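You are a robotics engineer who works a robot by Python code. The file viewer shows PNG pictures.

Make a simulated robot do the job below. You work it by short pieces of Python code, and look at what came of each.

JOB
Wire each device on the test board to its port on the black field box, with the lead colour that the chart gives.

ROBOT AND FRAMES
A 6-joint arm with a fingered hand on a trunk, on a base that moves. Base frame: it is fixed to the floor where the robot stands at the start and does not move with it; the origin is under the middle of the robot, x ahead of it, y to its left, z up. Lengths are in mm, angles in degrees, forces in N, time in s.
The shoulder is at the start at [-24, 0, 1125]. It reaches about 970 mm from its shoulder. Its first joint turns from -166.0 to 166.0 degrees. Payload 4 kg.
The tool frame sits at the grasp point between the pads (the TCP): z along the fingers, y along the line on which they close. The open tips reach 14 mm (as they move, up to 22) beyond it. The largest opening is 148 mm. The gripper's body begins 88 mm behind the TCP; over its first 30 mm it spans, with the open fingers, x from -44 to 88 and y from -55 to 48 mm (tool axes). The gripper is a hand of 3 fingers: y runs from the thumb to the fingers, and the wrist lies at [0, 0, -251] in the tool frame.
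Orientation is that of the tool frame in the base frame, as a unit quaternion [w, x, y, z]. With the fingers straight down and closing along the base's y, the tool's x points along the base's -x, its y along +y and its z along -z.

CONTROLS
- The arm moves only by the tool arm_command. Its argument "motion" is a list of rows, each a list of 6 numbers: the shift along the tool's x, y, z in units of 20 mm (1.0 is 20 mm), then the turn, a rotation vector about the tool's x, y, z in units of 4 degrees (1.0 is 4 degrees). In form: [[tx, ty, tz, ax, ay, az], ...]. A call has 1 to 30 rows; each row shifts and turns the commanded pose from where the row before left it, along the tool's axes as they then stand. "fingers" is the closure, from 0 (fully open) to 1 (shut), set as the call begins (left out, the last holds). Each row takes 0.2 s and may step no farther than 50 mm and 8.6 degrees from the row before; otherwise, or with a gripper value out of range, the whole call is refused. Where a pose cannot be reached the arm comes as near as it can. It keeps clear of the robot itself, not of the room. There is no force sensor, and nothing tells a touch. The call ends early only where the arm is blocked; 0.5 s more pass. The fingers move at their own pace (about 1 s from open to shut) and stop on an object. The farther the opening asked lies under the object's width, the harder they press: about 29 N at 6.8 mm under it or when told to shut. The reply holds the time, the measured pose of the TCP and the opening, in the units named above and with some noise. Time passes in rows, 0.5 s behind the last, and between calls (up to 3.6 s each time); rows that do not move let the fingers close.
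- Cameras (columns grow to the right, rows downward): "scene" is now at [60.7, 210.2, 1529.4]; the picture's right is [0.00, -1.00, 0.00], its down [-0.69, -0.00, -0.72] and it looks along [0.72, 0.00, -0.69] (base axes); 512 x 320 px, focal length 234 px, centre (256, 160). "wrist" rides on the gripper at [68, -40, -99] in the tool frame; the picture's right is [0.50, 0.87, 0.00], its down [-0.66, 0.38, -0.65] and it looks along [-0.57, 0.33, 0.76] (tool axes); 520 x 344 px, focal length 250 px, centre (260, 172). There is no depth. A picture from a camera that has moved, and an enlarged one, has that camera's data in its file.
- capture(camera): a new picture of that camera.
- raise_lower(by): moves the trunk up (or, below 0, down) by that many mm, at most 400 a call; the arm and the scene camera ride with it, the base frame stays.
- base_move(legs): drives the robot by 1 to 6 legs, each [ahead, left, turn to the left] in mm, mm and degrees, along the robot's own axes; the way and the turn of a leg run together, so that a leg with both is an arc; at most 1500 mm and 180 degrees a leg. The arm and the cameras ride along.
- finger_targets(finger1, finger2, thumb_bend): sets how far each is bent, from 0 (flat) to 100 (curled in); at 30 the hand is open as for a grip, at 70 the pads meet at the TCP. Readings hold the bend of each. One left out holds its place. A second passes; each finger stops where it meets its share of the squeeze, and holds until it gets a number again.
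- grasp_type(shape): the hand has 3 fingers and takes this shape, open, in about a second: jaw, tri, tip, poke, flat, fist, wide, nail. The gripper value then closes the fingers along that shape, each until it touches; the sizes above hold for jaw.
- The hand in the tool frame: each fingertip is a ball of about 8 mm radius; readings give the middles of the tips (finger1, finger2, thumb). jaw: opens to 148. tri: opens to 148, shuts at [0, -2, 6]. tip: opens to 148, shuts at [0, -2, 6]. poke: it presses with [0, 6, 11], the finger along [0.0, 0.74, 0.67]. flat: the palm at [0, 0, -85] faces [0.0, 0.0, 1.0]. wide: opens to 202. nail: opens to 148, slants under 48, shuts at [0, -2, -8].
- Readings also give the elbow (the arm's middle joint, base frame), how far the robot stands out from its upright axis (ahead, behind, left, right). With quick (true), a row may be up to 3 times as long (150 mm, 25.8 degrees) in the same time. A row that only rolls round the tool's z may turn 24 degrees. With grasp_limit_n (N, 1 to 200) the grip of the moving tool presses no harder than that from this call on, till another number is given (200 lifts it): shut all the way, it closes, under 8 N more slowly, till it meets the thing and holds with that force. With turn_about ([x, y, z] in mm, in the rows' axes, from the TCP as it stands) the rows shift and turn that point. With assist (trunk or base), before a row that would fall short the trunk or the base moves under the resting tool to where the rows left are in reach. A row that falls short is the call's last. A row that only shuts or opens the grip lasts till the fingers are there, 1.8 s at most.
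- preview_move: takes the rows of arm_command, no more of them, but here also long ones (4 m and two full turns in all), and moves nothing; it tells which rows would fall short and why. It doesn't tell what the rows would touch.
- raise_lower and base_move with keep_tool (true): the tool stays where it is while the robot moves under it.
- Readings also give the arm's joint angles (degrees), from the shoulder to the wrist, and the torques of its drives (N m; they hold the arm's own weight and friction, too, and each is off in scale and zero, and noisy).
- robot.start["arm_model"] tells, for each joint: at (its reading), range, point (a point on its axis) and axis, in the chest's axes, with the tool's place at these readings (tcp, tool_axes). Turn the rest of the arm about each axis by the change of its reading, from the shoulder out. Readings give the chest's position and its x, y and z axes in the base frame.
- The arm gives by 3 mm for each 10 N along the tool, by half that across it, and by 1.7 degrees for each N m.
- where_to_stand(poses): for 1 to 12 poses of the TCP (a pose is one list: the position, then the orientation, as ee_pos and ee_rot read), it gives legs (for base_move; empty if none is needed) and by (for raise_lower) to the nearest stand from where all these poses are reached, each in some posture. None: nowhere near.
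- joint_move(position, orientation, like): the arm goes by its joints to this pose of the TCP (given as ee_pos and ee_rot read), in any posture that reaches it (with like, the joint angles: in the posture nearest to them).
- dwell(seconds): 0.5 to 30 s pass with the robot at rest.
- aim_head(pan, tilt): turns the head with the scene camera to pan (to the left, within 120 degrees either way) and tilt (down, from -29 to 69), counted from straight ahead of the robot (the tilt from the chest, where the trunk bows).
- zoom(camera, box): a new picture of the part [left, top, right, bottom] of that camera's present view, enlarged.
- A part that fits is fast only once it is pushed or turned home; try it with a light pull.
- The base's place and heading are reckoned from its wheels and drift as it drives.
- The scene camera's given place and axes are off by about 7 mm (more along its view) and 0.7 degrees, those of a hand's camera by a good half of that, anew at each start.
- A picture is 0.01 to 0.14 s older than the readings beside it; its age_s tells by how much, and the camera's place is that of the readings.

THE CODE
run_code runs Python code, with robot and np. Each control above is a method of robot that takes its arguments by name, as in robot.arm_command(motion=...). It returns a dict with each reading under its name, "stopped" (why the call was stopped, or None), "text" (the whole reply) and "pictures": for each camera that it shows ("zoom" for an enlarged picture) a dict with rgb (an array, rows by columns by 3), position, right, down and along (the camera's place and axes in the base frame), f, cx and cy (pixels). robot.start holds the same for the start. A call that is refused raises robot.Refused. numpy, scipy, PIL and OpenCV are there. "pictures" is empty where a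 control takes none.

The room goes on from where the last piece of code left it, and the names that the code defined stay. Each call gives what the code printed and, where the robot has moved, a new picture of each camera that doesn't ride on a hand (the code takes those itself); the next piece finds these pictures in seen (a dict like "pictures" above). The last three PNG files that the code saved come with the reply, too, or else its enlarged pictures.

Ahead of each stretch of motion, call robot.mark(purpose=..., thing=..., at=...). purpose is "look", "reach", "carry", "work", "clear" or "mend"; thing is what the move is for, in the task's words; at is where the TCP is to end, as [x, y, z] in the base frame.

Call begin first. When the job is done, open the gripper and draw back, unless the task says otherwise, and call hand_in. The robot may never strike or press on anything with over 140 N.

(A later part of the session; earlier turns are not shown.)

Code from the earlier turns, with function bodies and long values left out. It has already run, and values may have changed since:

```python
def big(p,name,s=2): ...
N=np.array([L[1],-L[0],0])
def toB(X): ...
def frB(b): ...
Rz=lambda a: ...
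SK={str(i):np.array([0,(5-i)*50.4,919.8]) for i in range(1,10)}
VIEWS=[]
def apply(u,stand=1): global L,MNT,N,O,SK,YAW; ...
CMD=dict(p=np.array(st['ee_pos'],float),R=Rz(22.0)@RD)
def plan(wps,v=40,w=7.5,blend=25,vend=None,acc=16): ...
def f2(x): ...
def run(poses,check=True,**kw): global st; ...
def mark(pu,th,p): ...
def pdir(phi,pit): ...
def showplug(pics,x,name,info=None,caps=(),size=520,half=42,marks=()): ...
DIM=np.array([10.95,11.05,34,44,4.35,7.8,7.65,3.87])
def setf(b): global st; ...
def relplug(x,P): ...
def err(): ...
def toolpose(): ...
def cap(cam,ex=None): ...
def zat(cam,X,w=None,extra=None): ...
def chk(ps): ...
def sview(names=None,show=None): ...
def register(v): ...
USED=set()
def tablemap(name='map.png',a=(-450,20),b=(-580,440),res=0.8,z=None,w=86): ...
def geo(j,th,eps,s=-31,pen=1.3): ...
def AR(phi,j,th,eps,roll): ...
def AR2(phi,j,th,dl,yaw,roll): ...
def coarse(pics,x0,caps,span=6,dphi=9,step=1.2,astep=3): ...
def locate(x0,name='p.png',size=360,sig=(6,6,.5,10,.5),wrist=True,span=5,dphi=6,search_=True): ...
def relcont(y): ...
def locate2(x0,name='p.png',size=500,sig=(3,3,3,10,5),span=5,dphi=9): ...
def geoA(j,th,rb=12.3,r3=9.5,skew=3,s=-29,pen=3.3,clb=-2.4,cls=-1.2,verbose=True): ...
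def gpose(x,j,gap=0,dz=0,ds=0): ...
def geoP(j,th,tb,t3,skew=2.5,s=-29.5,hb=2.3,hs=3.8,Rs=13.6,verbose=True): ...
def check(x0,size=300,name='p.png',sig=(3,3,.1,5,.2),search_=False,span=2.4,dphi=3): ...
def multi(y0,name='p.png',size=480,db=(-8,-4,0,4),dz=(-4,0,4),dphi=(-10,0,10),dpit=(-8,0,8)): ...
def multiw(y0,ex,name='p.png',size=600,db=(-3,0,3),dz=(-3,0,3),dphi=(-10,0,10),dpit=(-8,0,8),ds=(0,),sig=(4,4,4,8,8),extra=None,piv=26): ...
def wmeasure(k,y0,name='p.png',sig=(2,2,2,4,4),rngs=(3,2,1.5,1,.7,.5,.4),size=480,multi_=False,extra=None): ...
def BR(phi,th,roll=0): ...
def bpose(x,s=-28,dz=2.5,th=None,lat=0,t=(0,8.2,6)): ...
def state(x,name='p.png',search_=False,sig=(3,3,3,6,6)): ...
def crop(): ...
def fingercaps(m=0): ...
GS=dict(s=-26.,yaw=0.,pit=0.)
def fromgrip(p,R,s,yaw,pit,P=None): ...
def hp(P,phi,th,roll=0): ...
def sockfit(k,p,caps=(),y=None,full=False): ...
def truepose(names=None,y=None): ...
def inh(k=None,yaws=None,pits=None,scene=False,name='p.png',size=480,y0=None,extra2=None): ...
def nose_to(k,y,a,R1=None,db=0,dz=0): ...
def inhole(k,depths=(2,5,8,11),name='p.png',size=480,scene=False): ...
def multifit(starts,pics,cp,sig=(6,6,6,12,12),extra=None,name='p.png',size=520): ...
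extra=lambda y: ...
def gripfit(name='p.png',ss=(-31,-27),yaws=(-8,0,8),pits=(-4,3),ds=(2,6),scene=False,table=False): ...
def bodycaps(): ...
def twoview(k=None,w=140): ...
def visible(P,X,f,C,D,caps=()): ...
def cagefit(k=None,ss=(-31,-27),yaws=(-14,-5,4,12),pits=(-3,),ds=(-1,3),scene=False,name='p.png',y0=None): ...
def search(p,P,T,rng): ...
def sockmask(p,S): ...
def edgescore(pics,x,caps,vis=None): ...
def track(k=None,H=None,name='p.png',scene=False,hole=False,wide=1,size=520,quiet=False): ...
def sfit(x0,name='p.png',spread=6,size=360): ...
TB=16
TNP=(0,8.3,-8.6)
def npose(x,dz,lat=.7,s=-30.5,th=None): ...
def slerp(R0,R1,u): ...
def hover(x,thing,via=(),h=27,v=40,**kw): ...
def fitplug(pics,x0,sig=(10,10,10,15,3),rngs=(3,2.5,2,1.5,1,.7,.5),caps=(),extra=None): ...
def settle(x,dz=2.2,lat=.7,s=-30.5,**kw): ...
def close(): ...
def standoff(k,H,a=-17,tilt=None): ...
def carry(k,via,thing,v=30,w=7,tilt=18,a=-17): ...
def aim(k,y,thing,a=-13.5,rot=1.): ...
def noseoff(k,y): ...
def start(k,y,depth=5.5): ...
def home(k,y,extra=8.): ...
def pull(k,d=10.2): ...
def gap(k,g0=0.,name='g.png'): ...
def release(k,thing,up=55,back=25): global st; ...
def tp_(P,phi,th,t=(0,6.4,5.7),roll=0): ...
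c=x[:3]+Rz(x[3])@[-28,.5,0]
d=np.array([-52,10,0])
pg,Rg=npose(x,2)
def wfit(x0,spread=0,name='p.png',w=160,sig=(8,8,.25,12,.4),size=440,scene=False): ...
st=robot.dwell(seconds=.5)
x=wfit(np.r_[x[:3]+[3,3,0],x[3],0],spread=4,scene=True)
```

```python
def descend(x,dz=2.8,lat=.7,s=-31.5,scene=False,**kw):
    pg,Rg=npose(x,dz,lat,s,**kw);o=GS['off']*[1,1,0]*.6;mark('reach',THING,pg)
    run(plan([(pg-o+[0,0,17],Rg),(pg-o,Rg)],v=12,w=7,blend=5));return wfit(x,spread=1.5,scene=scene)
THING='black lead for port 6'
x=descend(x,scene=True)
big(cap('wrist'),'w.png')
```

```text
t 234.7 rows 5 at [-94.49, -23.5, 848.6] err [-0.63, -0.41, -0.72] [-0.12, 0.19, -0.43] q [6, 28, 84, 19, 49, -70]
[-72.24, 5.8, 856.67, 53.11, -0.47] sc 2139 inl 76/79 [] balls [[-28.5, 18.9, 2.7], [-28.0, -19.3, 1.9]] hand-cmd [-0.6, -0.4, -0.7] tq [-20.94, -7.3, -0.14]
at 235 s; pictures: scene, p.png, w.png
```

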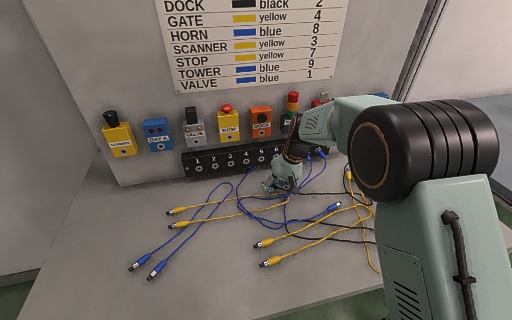

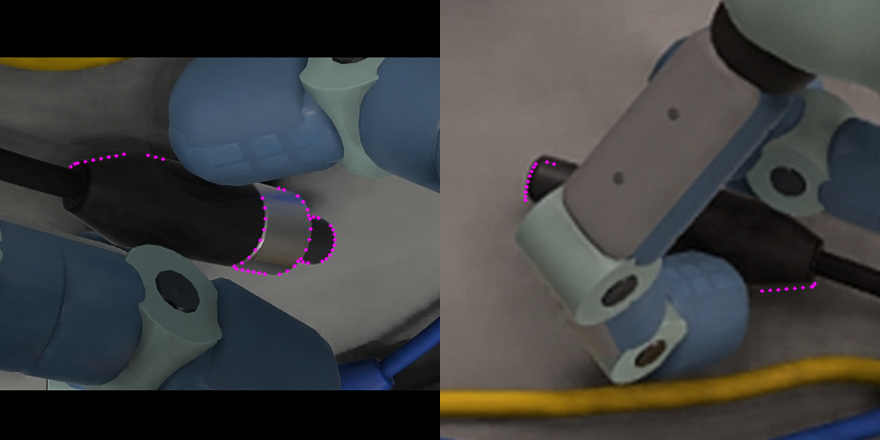

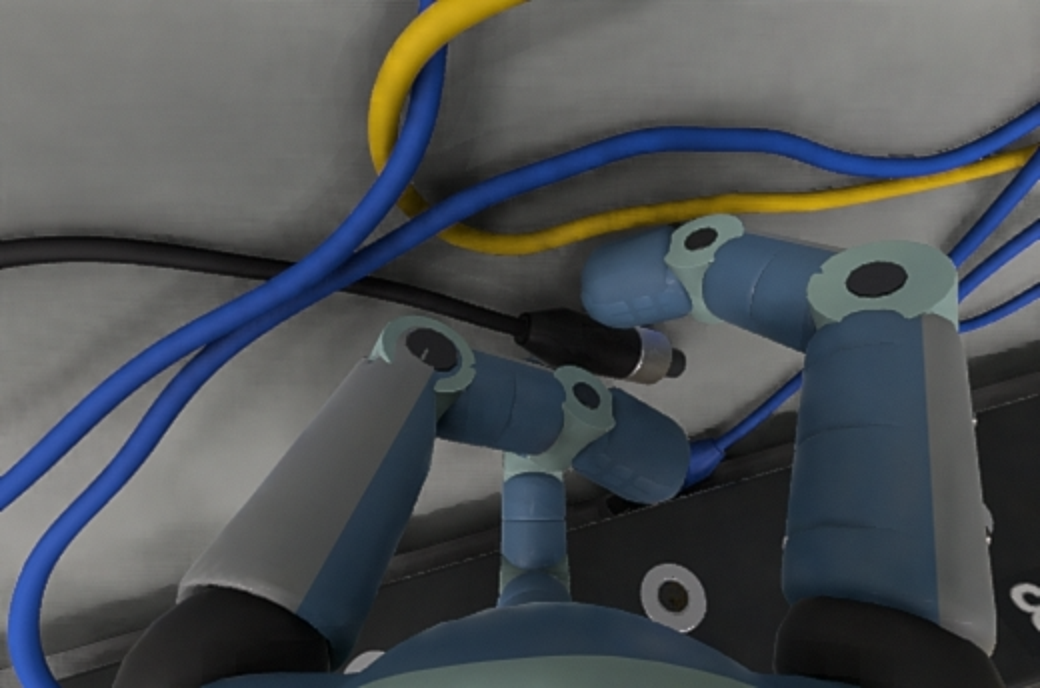

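```python
import inspect
print(TNP,TB)
big(cap('wrist'),'w.png'); big(cap('scene'),'s.png')
```

```text
(0, 8.3, -8.6) 16
at 235 s; pictures: w.png, s.png
```

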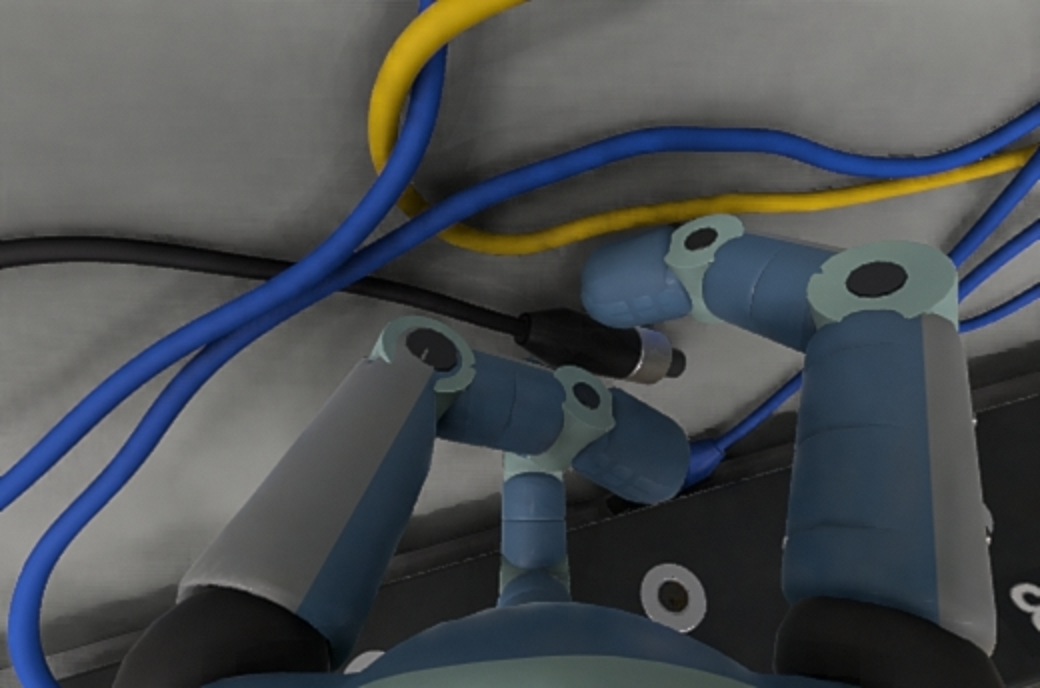

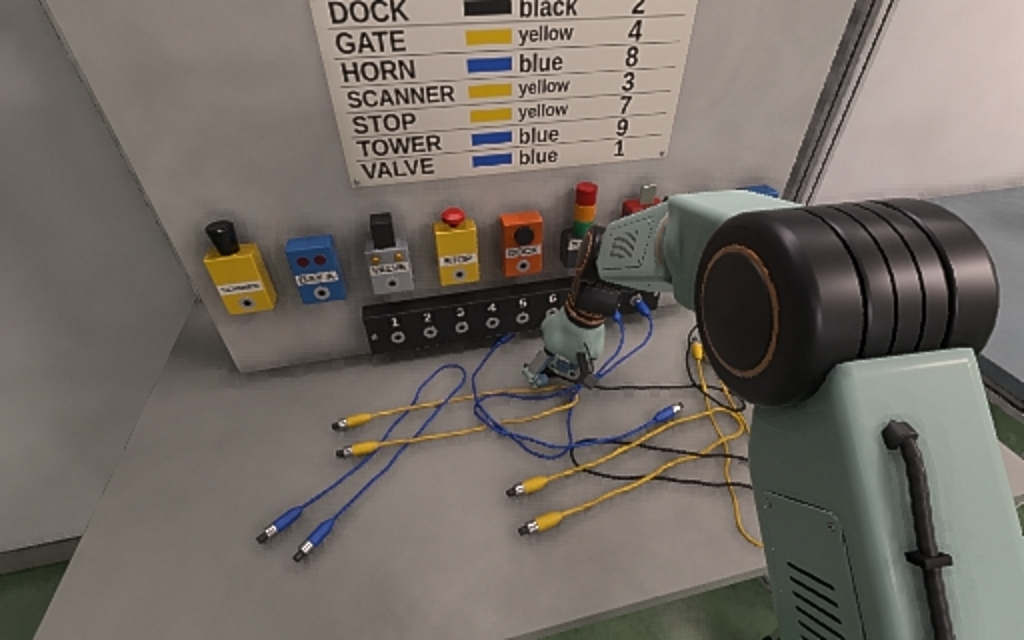

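```python
d=1.0*pdir(x[3]+90,0)-1.0*pdir(x[3],0)+[0,0,.7]
mark('reach',THING,CMD['p']+d)
run([(CMD['p']+d,CMD['R'])]);print(st['joint torques'])
x1=close()
```

```text
t 235.6 rows 1 at [-96.22, -23.23, 849.4] err [-0.85, 0.19, -0.3] [-0.27, 0.18, -0.44] q [6, 28, 85, 19, 49, -70]
[0.29, -20.79, -0.91, -7.37, 0.12, 0.03, 0.11]
bend [74.0, 73.0, 100.0] tips [[11.2, 2.1, -9.6], [-14.7, 2.5, -10.7], [-0.8, 28.4, -39.4]] 
[0.47, -21.06, -0.92, -7.24, 0.13, -0.14, 0.07] [-0.9  0.2 -0.5]
[(1597, [-77.5, 0.6, 857.5, 56.1, -3.8]), (1592, [-77.5, 0.6, 857.5, 56.0, -3.9]), (1586, [-77.5, 0.6, 857.4, 56.0, -3.8]), (1584, [-77.5, 0.6, 857.5, 56.0, -3.8])]
[-77.51, 0.59, 857.46, 56.04, -3.85] 55 55 sd [0.54, 0.22, 0.38, 0.27, 0.34]
['3:34', 0.01] balls [[-30.1, 12.6, 1.4], [-31.8, -13.3, 2.4]] in hand: yaw 3.8 tilt 19.6 [0.65, 30.75, 1.98]
at 238 s; pictures: scene, p.png
```

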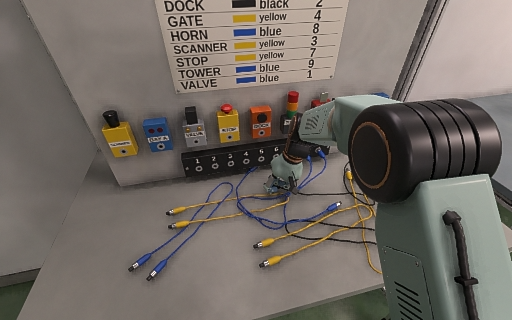

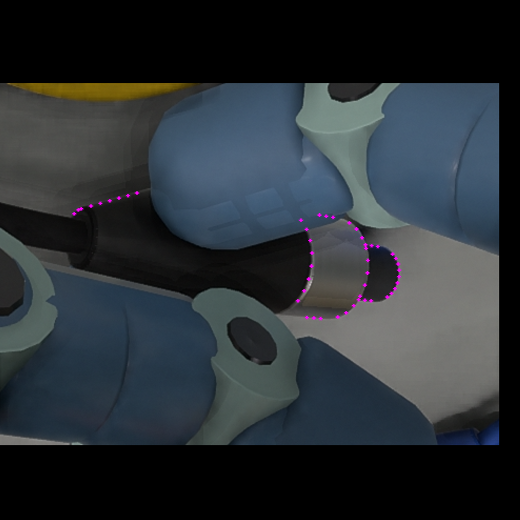

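```python
r=robot.capture(camera='wrist');print({k:r[k] for k in r if k not in('pictures','text')})
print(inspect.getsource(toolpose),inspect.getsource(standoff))
tablemap('map.png',a=(-330,20),b=(-330,260),res=0.6)
```

```text
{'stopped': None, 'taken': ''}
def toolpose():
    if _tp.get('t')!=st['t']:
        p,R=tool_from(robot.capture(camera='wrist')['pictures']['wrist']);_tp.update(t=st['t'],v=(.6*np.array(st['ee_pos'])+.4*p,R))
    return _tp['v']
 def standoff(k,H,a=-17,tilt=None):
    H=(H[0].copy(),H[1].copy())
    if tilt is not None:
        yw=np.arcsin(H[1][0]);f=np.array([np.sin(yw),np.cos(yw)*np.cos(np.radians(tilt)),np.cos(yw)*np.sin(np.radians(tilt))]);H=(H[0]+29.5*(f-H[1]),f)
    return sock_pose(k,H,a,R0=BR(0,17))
at 238 s; pictures: map.png
```

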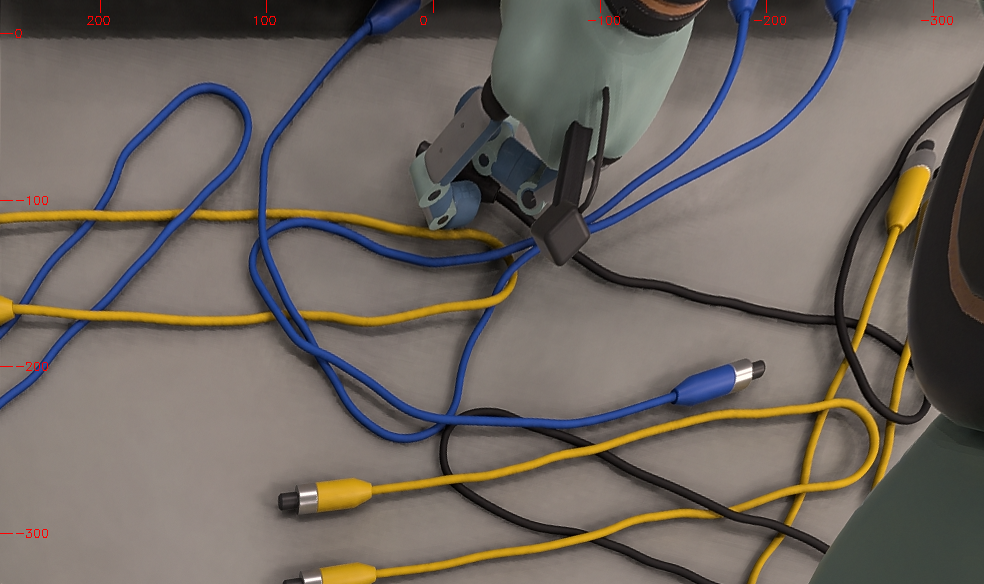

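```python
p1,R1=standoff('6',GS['H'],-17,18);mark('carry',THING,p1)
run(plan([(CMD['p']+[0,0,14],CMD['R'])],v=8));print(st['bend'],st['fingertips'],st['joint torques'])
y=track(None,wide=1.5)
```

```text
t 238.9 rows 2 at [-95.92, -23.03, 863.3] err [0.02, 0.16, -0.42] [-0.23, 0.09, -0.5] q [6, 27, 84, 19, 51, -69]
[74.0, 73.0, 100.0] [[12.7, 2.2, -9.8], [-14.7, 2.5, -10.7], [0.0, 28.0, -38.4]] [0.31, -20.29, -0.98, -7.94, 0.24, -0.03, 0.07]
['5:43', 0.0] sc 1633 inl 53/54 pinch [-30.1, -0.2, 1.3] in hand: yaw 3.5 tilt 20.2 | ang [55.7, -4.4] [-77.92, 0.38, 871.17] tq [0.31, -20.29, -7.94, 0.24, -0.03]
at 240 s; pictures: scene, p.png
```

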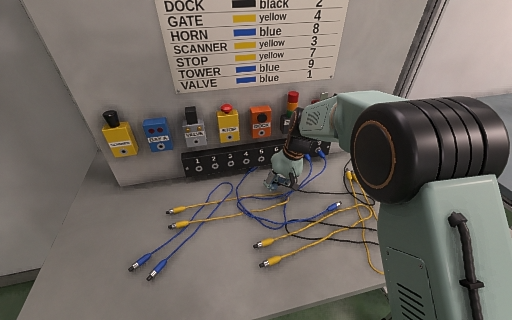

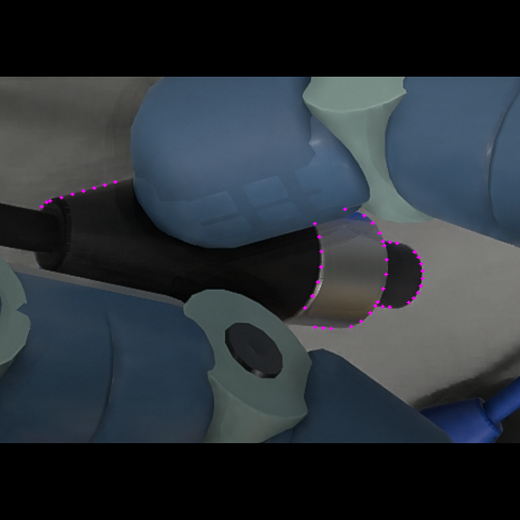

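```python
y0=cagefit(y0=y)
st=robot.dwell(seconds=3);print(st['bend'],st['fingertips'])
y=cagefit(y0=y0)
```

```text
[(1663, [-77.5, 0.5, 870.8, 55.8, -4.2])]
[-77.54, 0.48, 870.86, 55.79, -4.2] 53 53 sd [0.54, 0.22, 0.38, 0.26, 0.34]
['5:40', 0.0] balls [[-29.6, 13.7, 1.2], [-31.4, -13.6, 2.1]] in hand: yaw 3.6 tilt 20.0 [0.85, 30.41, 1.7]
[74.0, 73.0, 100.0] [[12.7, 2.2, -9.8], [-14.7, 2.5, -10.7], [0.0, 28.0, -38.4]]
[(1666, [-77.5, 0.5, 870.9, 55.7, -4.3])]
[-77.49, 0.53, 870.89, 55.79, -4.2] 54 54 sd [0.54, 0.22, 0.38, 0.27, 0.33]
['5:39', 0.0] balls [[-29.6, 13.7, 1.2], [-31.4, -13.6, 2.1]] in hand: yaw 3.6 tilt 20.0 [0.85, 30.4, 1.71]
at 243 s; pictures: scene, p.png
```

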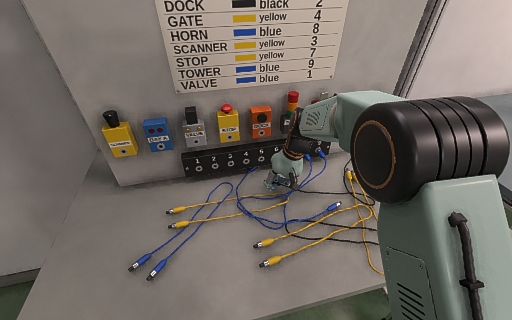

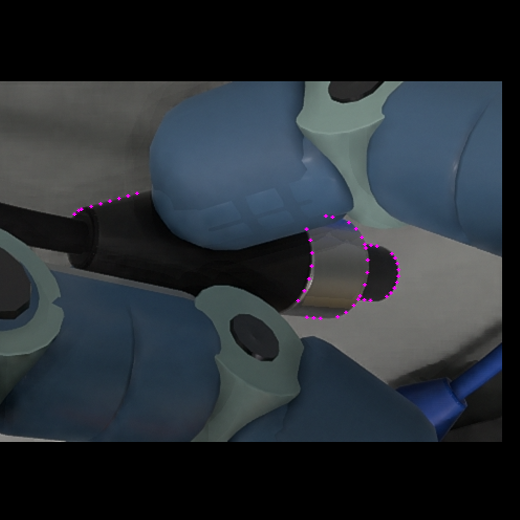

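```python
def carry(k,via,thing,v=30,w=7,tilt=18,a=-17,lift=14):
    p1,R1=standoff(k,GS['H'],a,tilt);mark('carry',thing,p1)
    ps=plan(([(CMD['p']+[0,0,lift],CMD['R'])] if lift else [])+[hp(P,ph,th) for P,ph,th in via]+[(p1-8*N,R1),(p1,R1)],v=v,w=w,blend=18);chk(ps);run(ps);print(st['fingertips'])
    big(cap('wrist'),'w.png');return track(k,wide=1.5)
y=carry('6',[([-72,8,897],42,16),([-64,-38,904],8,16)],THING,v=22,w=6,tilt=20,lift=0);print(DIM)
```

```text
q min [2, 24, 80, 0, 41, -66, 0] max [5, 27, 83, 18, 51, 1, 0]
t 245.4 rows 12 at [-46.84, -51.33, 892.7] err [-0.37, -0.85, -2.01] [-0.17, -0.07, -0.03] q [2, 26, 82, 0, 41, 1]
[[12.7, 2.2, -9.8], [-14.7, 2.5, -10.7], [0.0, 28.0, -38.4]]
['5:39', '6:36', 0.07] sc 1251 inl 48/49 pinch [-29.8, -0.4, 1.1] in hand: yaw 4.0 tilt 19.5 | ang [0.3, 0.6] ring [-18.16, -0.82, -0.3] nose [-7.16, -0.77, -0.19] tq [-0.2, -21.46, -7.79, -0.09, -0.39]
[10.9 11.1 34.  44.   4.3  7.8  7.7  3.9]
at 247 s; pictures: scene, w.png, p.png
```

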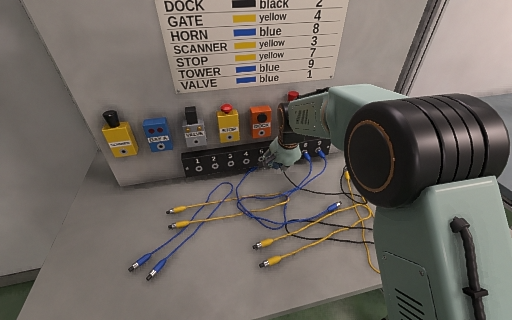

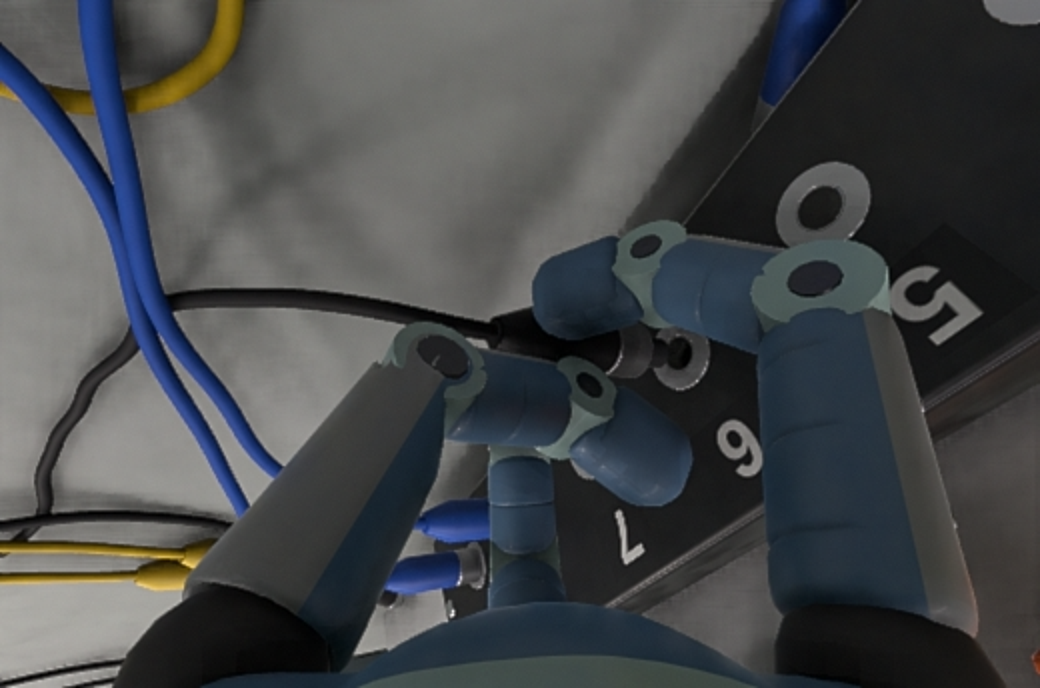

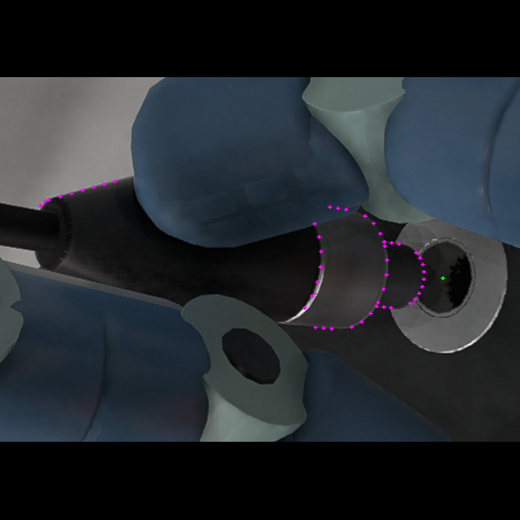

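```python
k='6';y=aim(k,y,THING)
o=noseoff(k,y)
if np.hypot(o[1],o[2])<1.6 and max(abs(y[3:5]))<3: y=start(k,y)
```

```text
t 247.8 rows 1 at [-42.2, -51.58, 892.4] err [-0.16, -1.75, -2.15] [-0.06, -0.17, -0.23] q [2, 26, 80, 0, 43, 2]
['5:41', '6:37', 0.06] sc 1511 inl 51/52 pinch [-29.8, -0.3, 1.2] in hand: yaw 4.0 tilt 19.4 | ang [-0.1, 0.2] ring [-13.67, -0.1, 0.39] nose [-2.67, -0.13, 0.43] tq [0.23, -20.81, -8.29, 0.01, -0.36]
t 251.2 rows 3 at [-34.57, -50.56, 895.2] err [-1.29, -0.81, 0.76] [-0.03, -0.11, -0.14] q [2, 28, 78, 0, 44, 2]
['5:40', 0.0] sc 939 inl 36/37 pinch [-29.8, -0.3, 1.8] in hand: yaw 4.6 tilt 20.9 | ang [0.6, -1.4] ring [-7.45, -0.0, 0.18] nose [3.55, 0.1, -0.08] tq [-0.01, -22.49, -9.59, 0.0, -1.35]
at 254 s; pictures: scene, p1.png, p2.png
```

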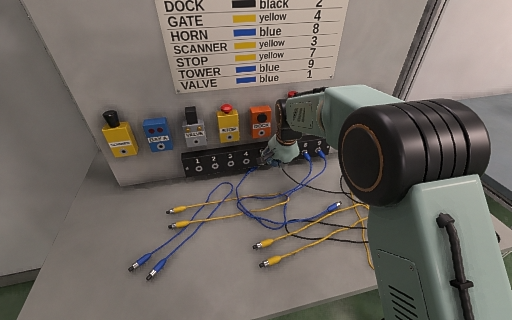

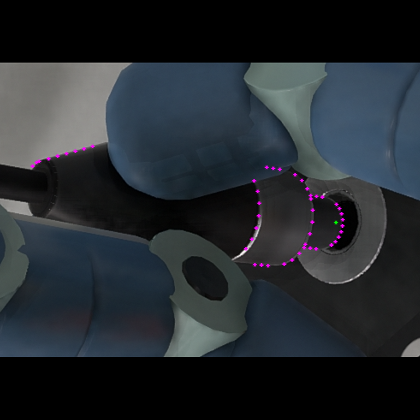

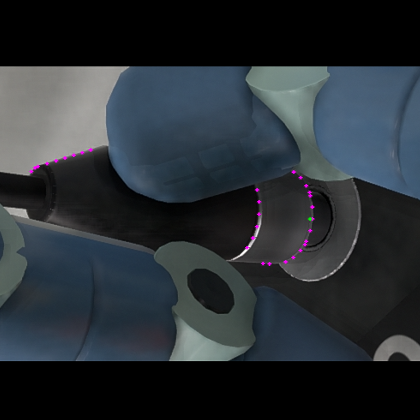

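```python
print(st['fingertips'],toB(GS['p']))
def home(k,y,extra=8.,dz=.6):
    D=.3-y[0]+extra;p0=CMD['p'];R0=CMD['R']
    run([(p0+N*D*u+[0,0,.6*u+(dz-.6)*min(1,2*u)],R0) for u in (.15,.4,.65,.87,1)]);GS['H']=(GS['H'][0]-1.5*GS['H'][1],GS['H'][1]);return track(k,hole=True,name='p1.png',size=420)
y=home(k,y,extra=7.5,dz=-1.6);print(st['fingertips']);gap(k)
```

```text
[[11.7, 0.9, -10.9], [-14.2, 2.4, -10.8], [0.0, 28.0, -38.4]] [-35.  -51.4 896. ]
t 255.3 rows 5 at [-22.38, -50.29, 892.0] err [-4.01, -0.64, -0.99] [-0.06, -0.18, -0.27] q [2, 30, 74, 0, 45, 2]
['5:36', 0.01] sc 673 inl 27/29 pinch [-24.4, -0.2, 0.7] in hand: yaw 4.2 tilt 19.7 | ang [0.1, -0.1] ring [-2.09, -0.07, 0.07] nose [8.91, -0.05, 0.05] tq [-0.18, -24.11, -12.1, 0.06, -2.73]
[[9.9, -1.3, -11.9], [-13.3, -0.9, -11.8], [0.0, 28.0, -38.4]]
gap 2.40 q 61 [-1.1, -1.0] tq [-0.18, -24.11, -12.1, 0.06, -2.73]
at 256 s; pictures: scene, p1.png, g.png
```

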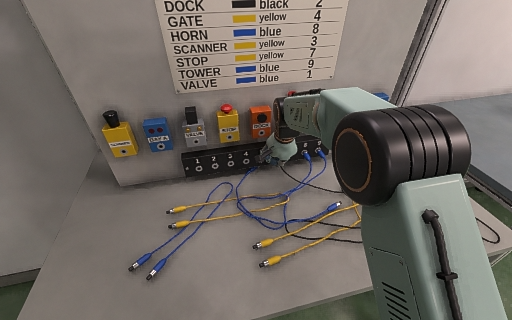

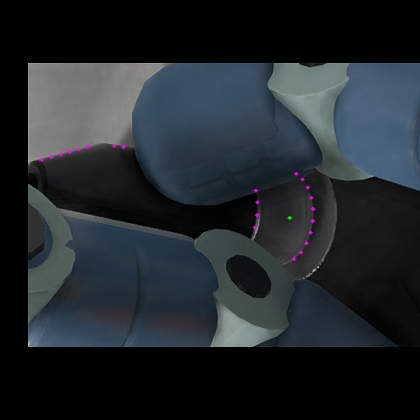

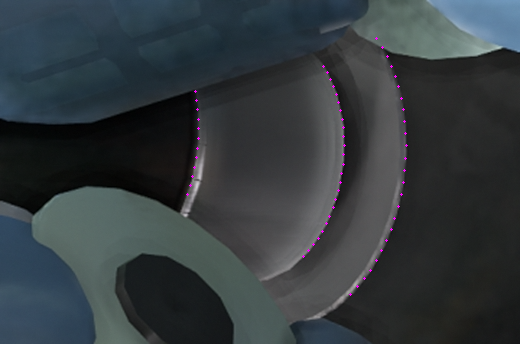

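```python
p0=CMD['p'];R0=CMD['R']
run([(p0+N*d,R0) for d in (2,4)]);y=track(k,hole=True,name='p1.png',size=420);print(st['fingertips']);gap(k,1.);big(cap('wrist'),'w.png')
```

```text
t 257.3 rows 2 at [-19.82, -50.89, 893.2] err [-4.67, -1.16, -0.35] [-0.15, -0.43, 0.06] q [2, 30, 74, 0, 45, 2]
['5:47', 0.0] sc 320 inl 20/20 pinch [-24.5, -0.4, 0.0] in hand: yaw 4.6 tilt 20.6 | ang [0.8, -0.8] ring [0.15, -0.02, -0.03] nose [11.14, 0.14, -0.18] tq [0.4, -24.17, -13.91, 0.14, -3.31]
[[9.6, -1.6, -12.4], [-13.3, -0.9, -11.8], [0.4, 26.7, -42.0]]
gap 0.32 q 43 [0.85, -0.52] tq [0.4, -24.17, -13.91, 0.14, -3.31]
at 260 s; pictures: scene, p1.png, g.png, w.png
```

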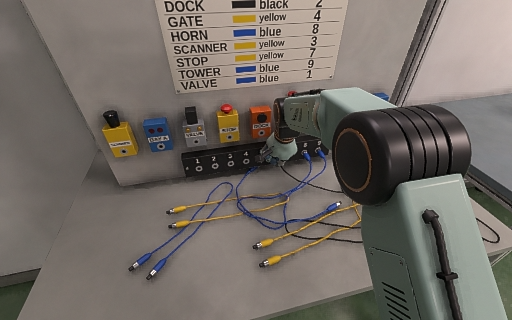

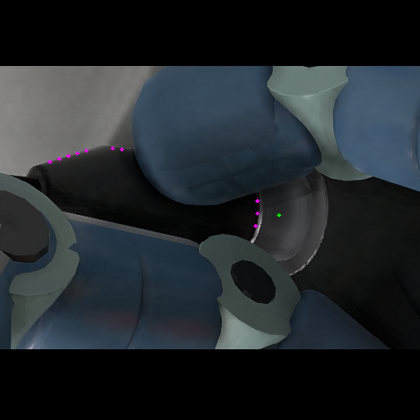

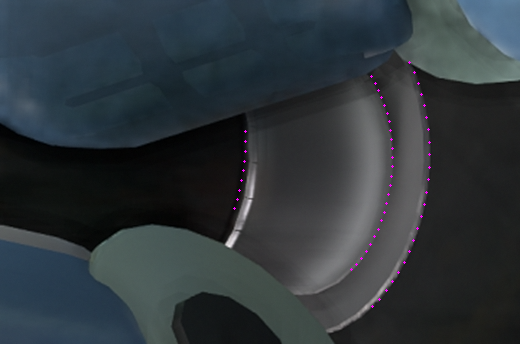

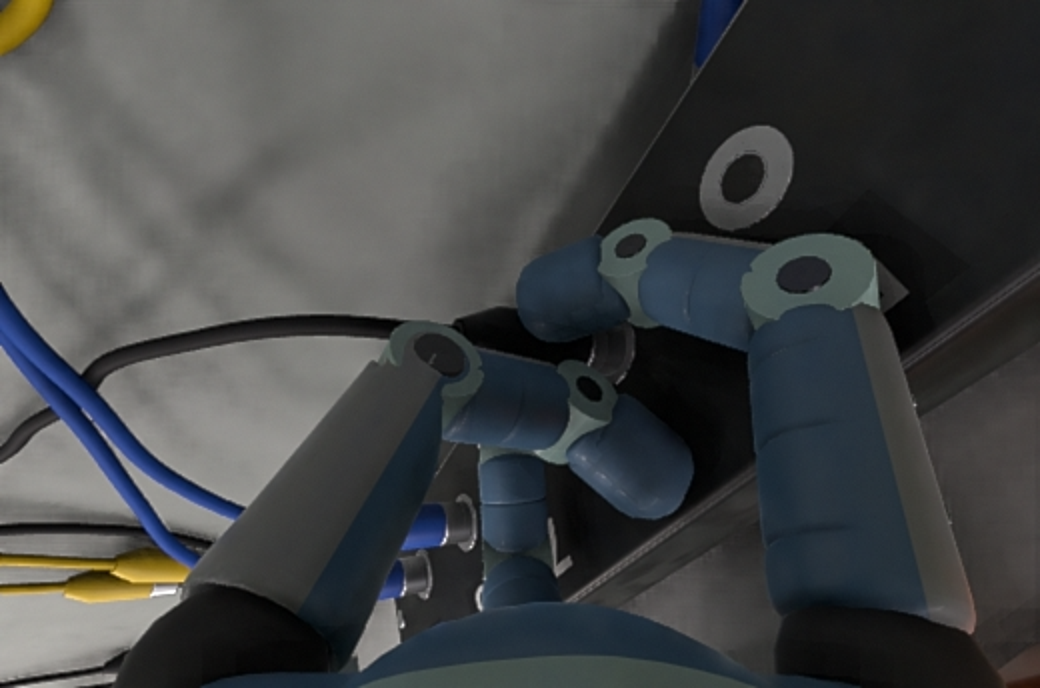

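```python
y=pull(k,12.5);print(st['fingertips']);gap(k)
```

```text
t 261.3 rows 3 at [-25.24, -50.43, 893.1] err [1.43, -0.7, -0.17] [0.11, 0.16, -0.16] q [2, 29, 75, 0, 45, 2]
['5:36', 0.0] sc 849 inl 31/32 pinch [-25.7, -0.2, 0.7] in hand: yaw 4.1 tilt 17.6 | ang [0.1, 1.6] ring [-0.48, -0.05, 0.03] nose [10.51, -0.04, 0.35] tq [-0.45, -20.78, -6.73, 0.02, 0.76]
[[10.6, 3.0, -10.3], [-13.2, 2.4, -10.7], [-0.9, 28.5, -38.1]]
gap 0.91 q 57 [0.33, -0.42] tq [-0.45, -20.78, -6.73, 0.02, 0.76]
at 262 s; pictures: scene, p2.png, g.png
```

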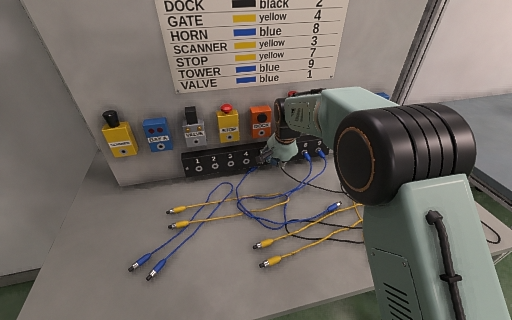

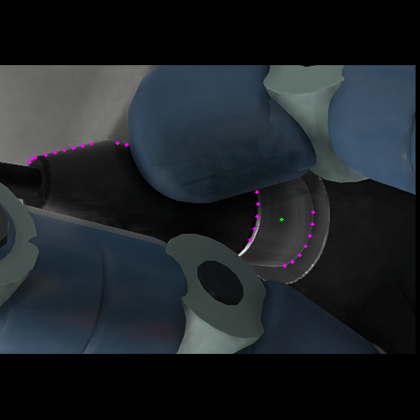

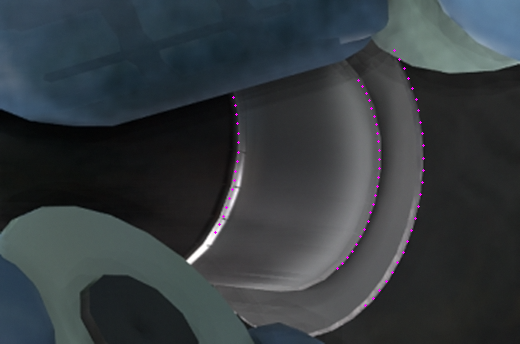

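```python
release(k,THING)
tablemap('map.png',a=(-430,20),b=(-400,260),res=0.65)
xa=sfit((-280,82,97),'p1.png');xb=sfit((-333,80,97),'p2.png')
```

```text
bend [65.0, 65.0, 100.0] tips [[16.3, 9.3, 3.7], [-17.4, 10.3, 2.5], [-0.2, 28.8, -39.2]] 
t 264.9 rows 6 at [-51.39, -49.49, 948.9] err [0.23, -0.13, 1.32] [0.09, 0.06, -0.19] q [2, 22, 78, 0, 49, 2]
[-282.91, 84.58, 857.29, 97.86, -0.47] sc 3035 96 96
[-332.64, 79.88, 857.3, 98.62, -0.49] sc 3094 96 96
at 265 s; pictures: scene, map.png, p1.png, p2.png
```

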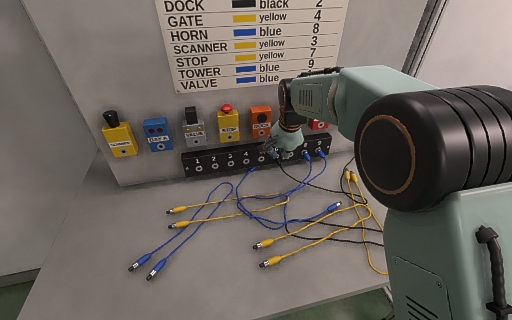

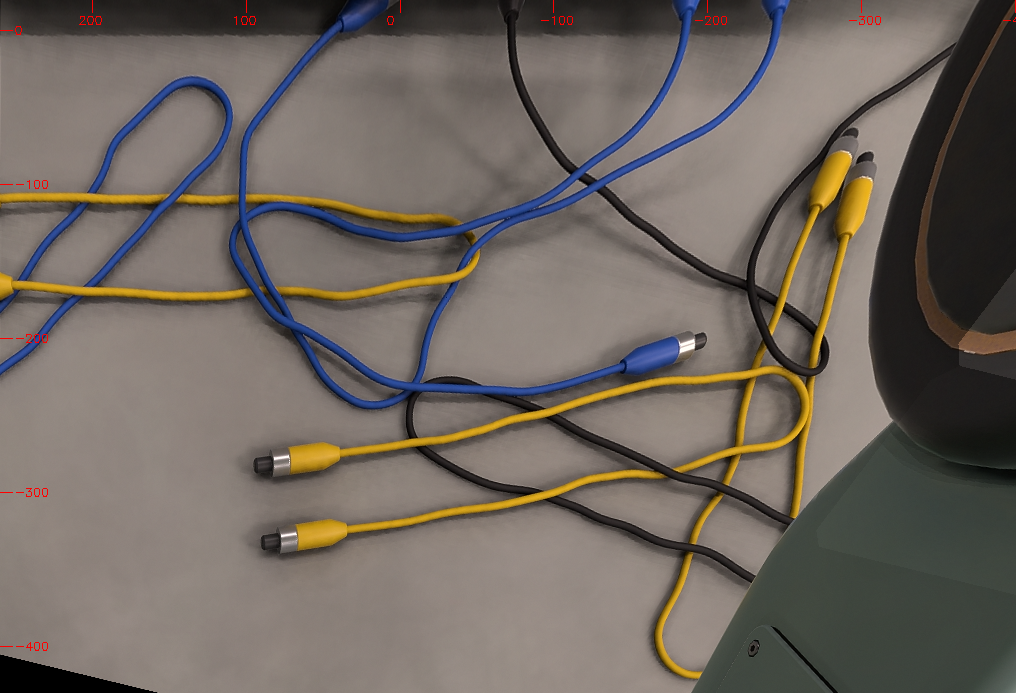

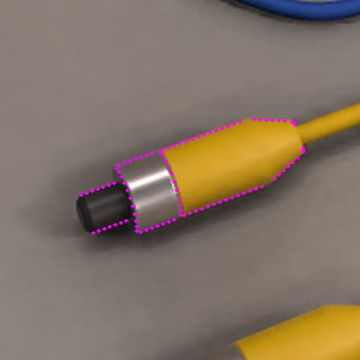

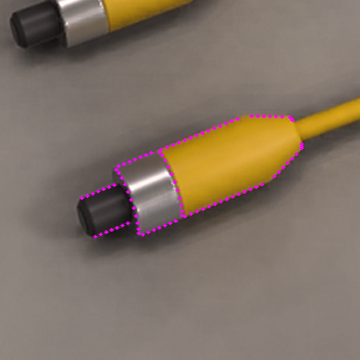

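```python
THING='yellow lead for port 7';x=xa.copy()
hover(x,THING,via=[hp((-130,-30,965),25,16)]);x=wfit(x,spread=1.5,scene=False);big(cap('wrist'),'w.png')
```

```text
q min [-1, 6, 79, 1, 49, -111, 0] max [4, 21, 113, 21, 54, -1, 0]
t 268.7 rows 17 at [-279.78, 49.12, 874.6] err [-1.16, 0.18, -0.29] [-0.03, 0.23, -0.02] q [-1, 8, 114, 20, 51, -111]
[[19.4, 11.0, -8.5], [-18.7, 11.3, -8.0], [0.1, -22.3, -8.3]]
bend [68.0, 68.0, 97.0] tips [[19.4, 11.0, -8.5], [-18.7, 11.3, -8.0], [-0.3, 25.4, -35.9]] 
[-283.7, 84.86, 857.4, 98.1, -0.63] sc 1691 inl 50/50 [] balls [[-28.2, 20.6, 29.2], [-28.0, -17.5, 28.6]] hand-cmd [-1.2, 0.1, -0.1] tq [-14.2, -6.82, 0.16]
at 270 s; pictures: scene, p.png, w.png
```

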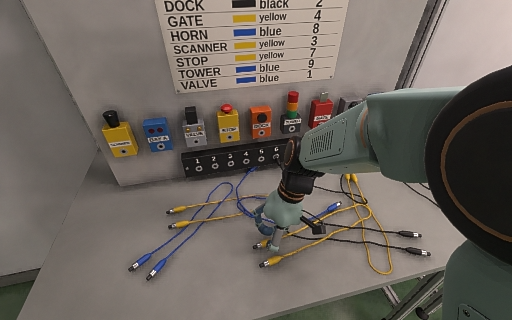

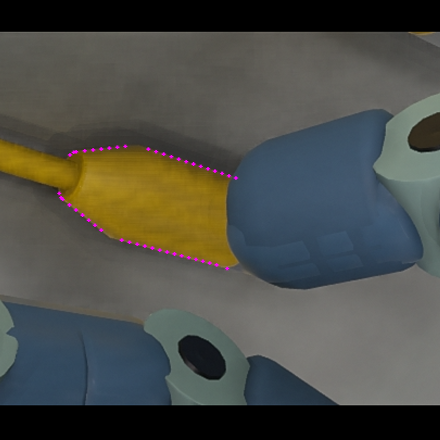

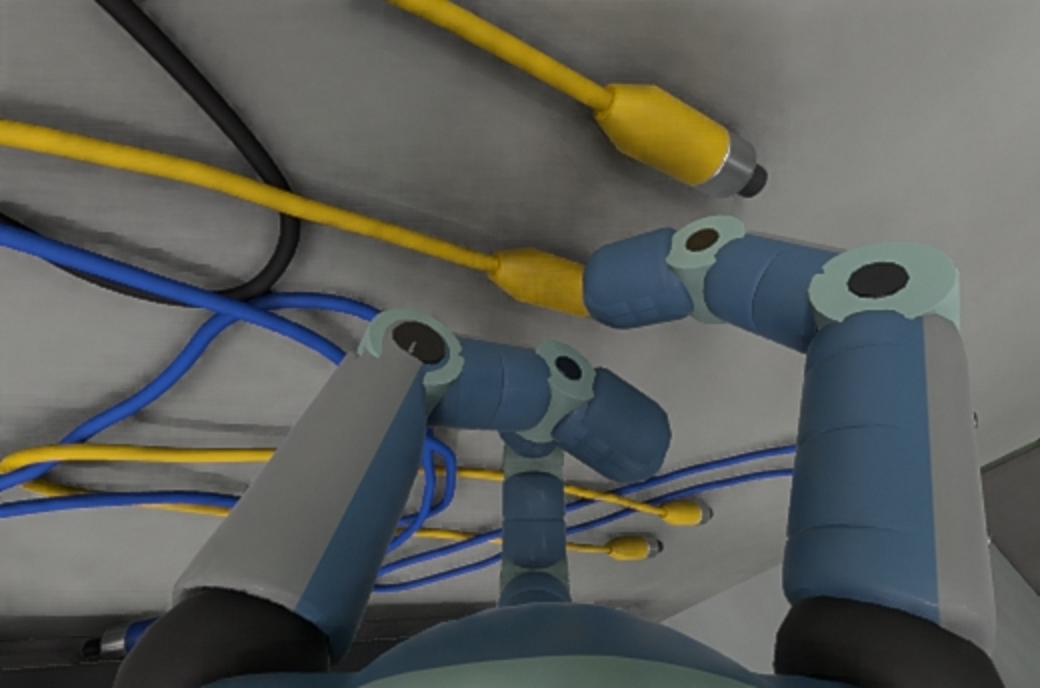

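```python
def sidestep(x,push,back,dz=5.5,s=-30):
    sg=np.sign(push);o=GS['off']*[1,1,0]*.6;P=lambda lat,d:(npose(x,d,lat,s)[0]-o,npose(x,d,lat,s)[1])
    mark('reach',THING,P(push-sg*back,2.8)[0])
    run(plan([P(sg*2,20),P(sg*4,9.5),P(push,8.3),P(push-sg*back,dz)],v=8,w=7,blend=2.5))
    y=x.copy();y[:3]+=(push-sg*10)*pdir(x[3]+90,0)@Rz(YAW);return wfit(y,spread=4)
x0=x.copy();x=sidestep(x,-17,10);big(cap('wrist'),'w.png')
```

```text
t 271.4 rows 6 at [-272.59, 49.56, 852.2] err [-1.13, -0.91, 0.14] [-0.12, 0.1, -0.21] q [-1, 12, 113, 21, 48, -112]
[-277.34, 86.75, 857.21, 96.39, -1.31] sc 1766 inl 56/57 [] balls [[-29.8, 18.6, 5.7], [-28.4, -19.5, 5.3]] hand-cmd [-1.1, -0.9, 0.1] tq [-15.63, -6.31, 0.09]
at 271 s; pictures: scene, p.png, w.png
```

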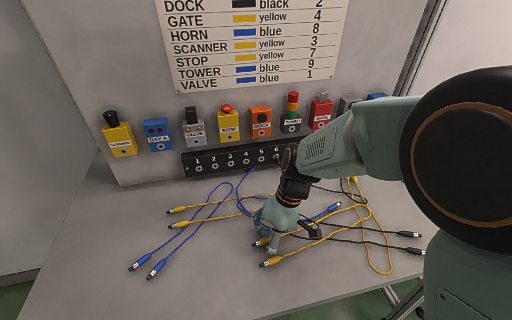

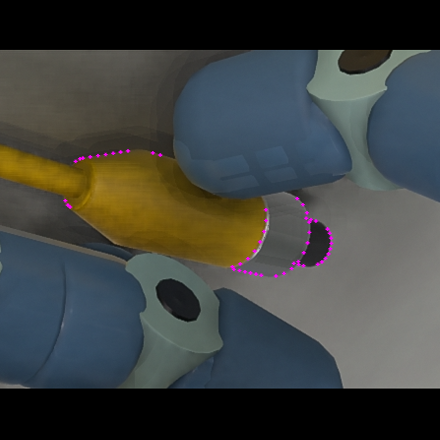

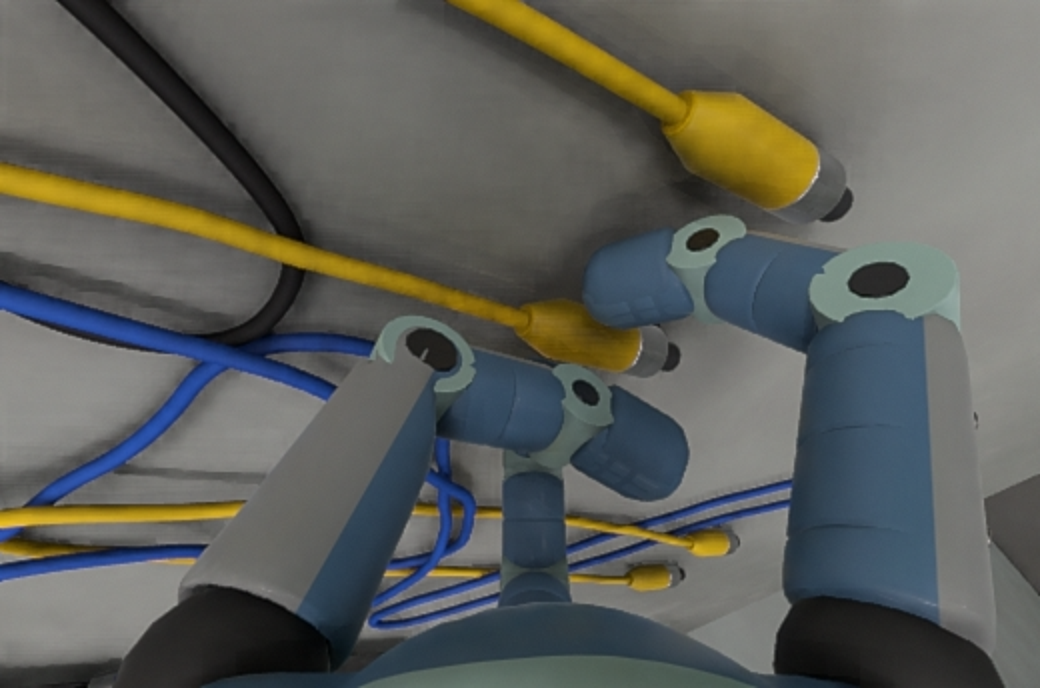

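```python
def final(x,dz=2.5,s=-29.5,bias=1.6,auto=True,q6=None):
    """last correction from the measured balls, then close"""
    B=GS['balls'];q6=st['joint torques'][5] if q6 is None else q6
    dyaw=np.degrees(np.arctan2(B[0,0]-B[1,0],B[0,1]-B[1,1]))
    d=(s-B[:,0].mean())*pdir(x[3],0)+(bias/2-B[:,1].mean())*pdir(x[3]+90,0)+[0,0,dz-B[:,2].mean()]
    Q=Rz(dyaw);c=CMD['p']+CMD['R']@np.array(TNP)
    mark('reach',THING,CMD['p']+d);run(plan([(c+d+Q@(CMD['p']-c),Q@CMD['R'])],v=4,w=4))
    x=wfit(x);B=GS['balls'];print('dq6',round(st['joint torques'][5]-q6,2))
    ok=abs(B[:,1].mean()-bias/2)<1.1 and 1.3<B[:,2].mean()<3.3 and abs(B[:,0].mean()-s)<2 and st['joint torques'][5]-q6<.25
    if ok and auto: return close(),True
    return x,False
x,ok=final(x);print(ok)
```

```text
t 272.0 rows 1 at [-272.87, 49.14, 848.5] err [-0.22, -0.64, -0.49] [-0.15, 0.26, -0.14] q [-1, 11, 114, 22, 47, -111]
[-276.56, 86.23, 856.97, 96.42, -1.6] sc 1801 inl 56/58 [] balls [[-28.7, 19.5, 2.3], [-28.6, -18.6, 1.7]] hand-cmd [-0.2, -0.6, -0.5] tq [-15.26, -6.37, 0.15]
dq6 0.06
bend [75.0, 72.0, 100.0] tips [[11.1, 1.4, -12.5], [-13.7, 4.2, -9.4], [-0.3, 28.1, -39.7]] 
[0.2, -14.54, -0.97, -6.71, 0.11, 0.17, 0.11] [ 0.8 -1.2 -0.4]
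[(1631, [-279.1, 78.1, 858.3, 107.0, -3.9]), (1628, [-279.1, 78.1, 858.4, 107.0, -3.9]), (1628, [-279.2, 78.1, 858.4, 107.0, -3.9]), (783, [-274.4, 80.6, 853.8, 95.1, -11.5])]
[-279.17, 78.04, 858.41, 107.07, -3.87] 55 56 sd [0.24, 0.57, 0.4, 0.27, 0.33]
[] balls [[-30.1, 12.7, 0.8], [-31.3, -12.3, -1.6]] in hand: yaw 11.3 tilt 19.8 [4.54, 31.28, -1.07]
True
at 274 s; pictures: scene, p.png
```

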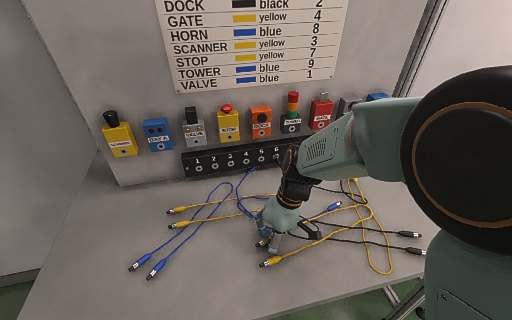

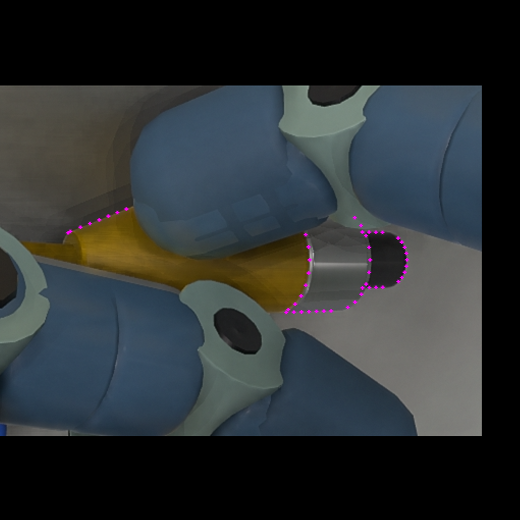

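```python
k='7';y=carry(k,[([-255,20,930],80,16),([-170,-90,1000],35,16),([-105,-135,975],0,16),([-68,-106,925],-10,16)],THING,v=30,w=7,tilt=19)
```

```text
q min [-1, 5, 79, 0, 43, -110, 0] max [14, 27, 114, 21, 58, 5, 0]
t 278.9 rows 20 at [-45.56, -102.73, 892.1] err [0.89, -0.11, -0.49] [-0.02, -0.12, -0.21] q [7, 27, 79, 0, 43, 5]
[[11.2, 1.0, -13.3], [-14.3, 2.5, -8.2], [-0.3, 28.1, -39.7]]
['7:28', 0.01] sc 1384 inl 48/49 pinch [-30.8, 0.1, -2.1] in hand: yaw 5.0 tilt 18.5 | ang [-6.4, 0.5] ring [-17.41, -4.52, 1.79] nose [-6.48, -5.75, 1.9] tq [0.23, -21.43, -7.92, -0.09, -0.32]
at 281 s; pictures: scene, w.png, p.png
```

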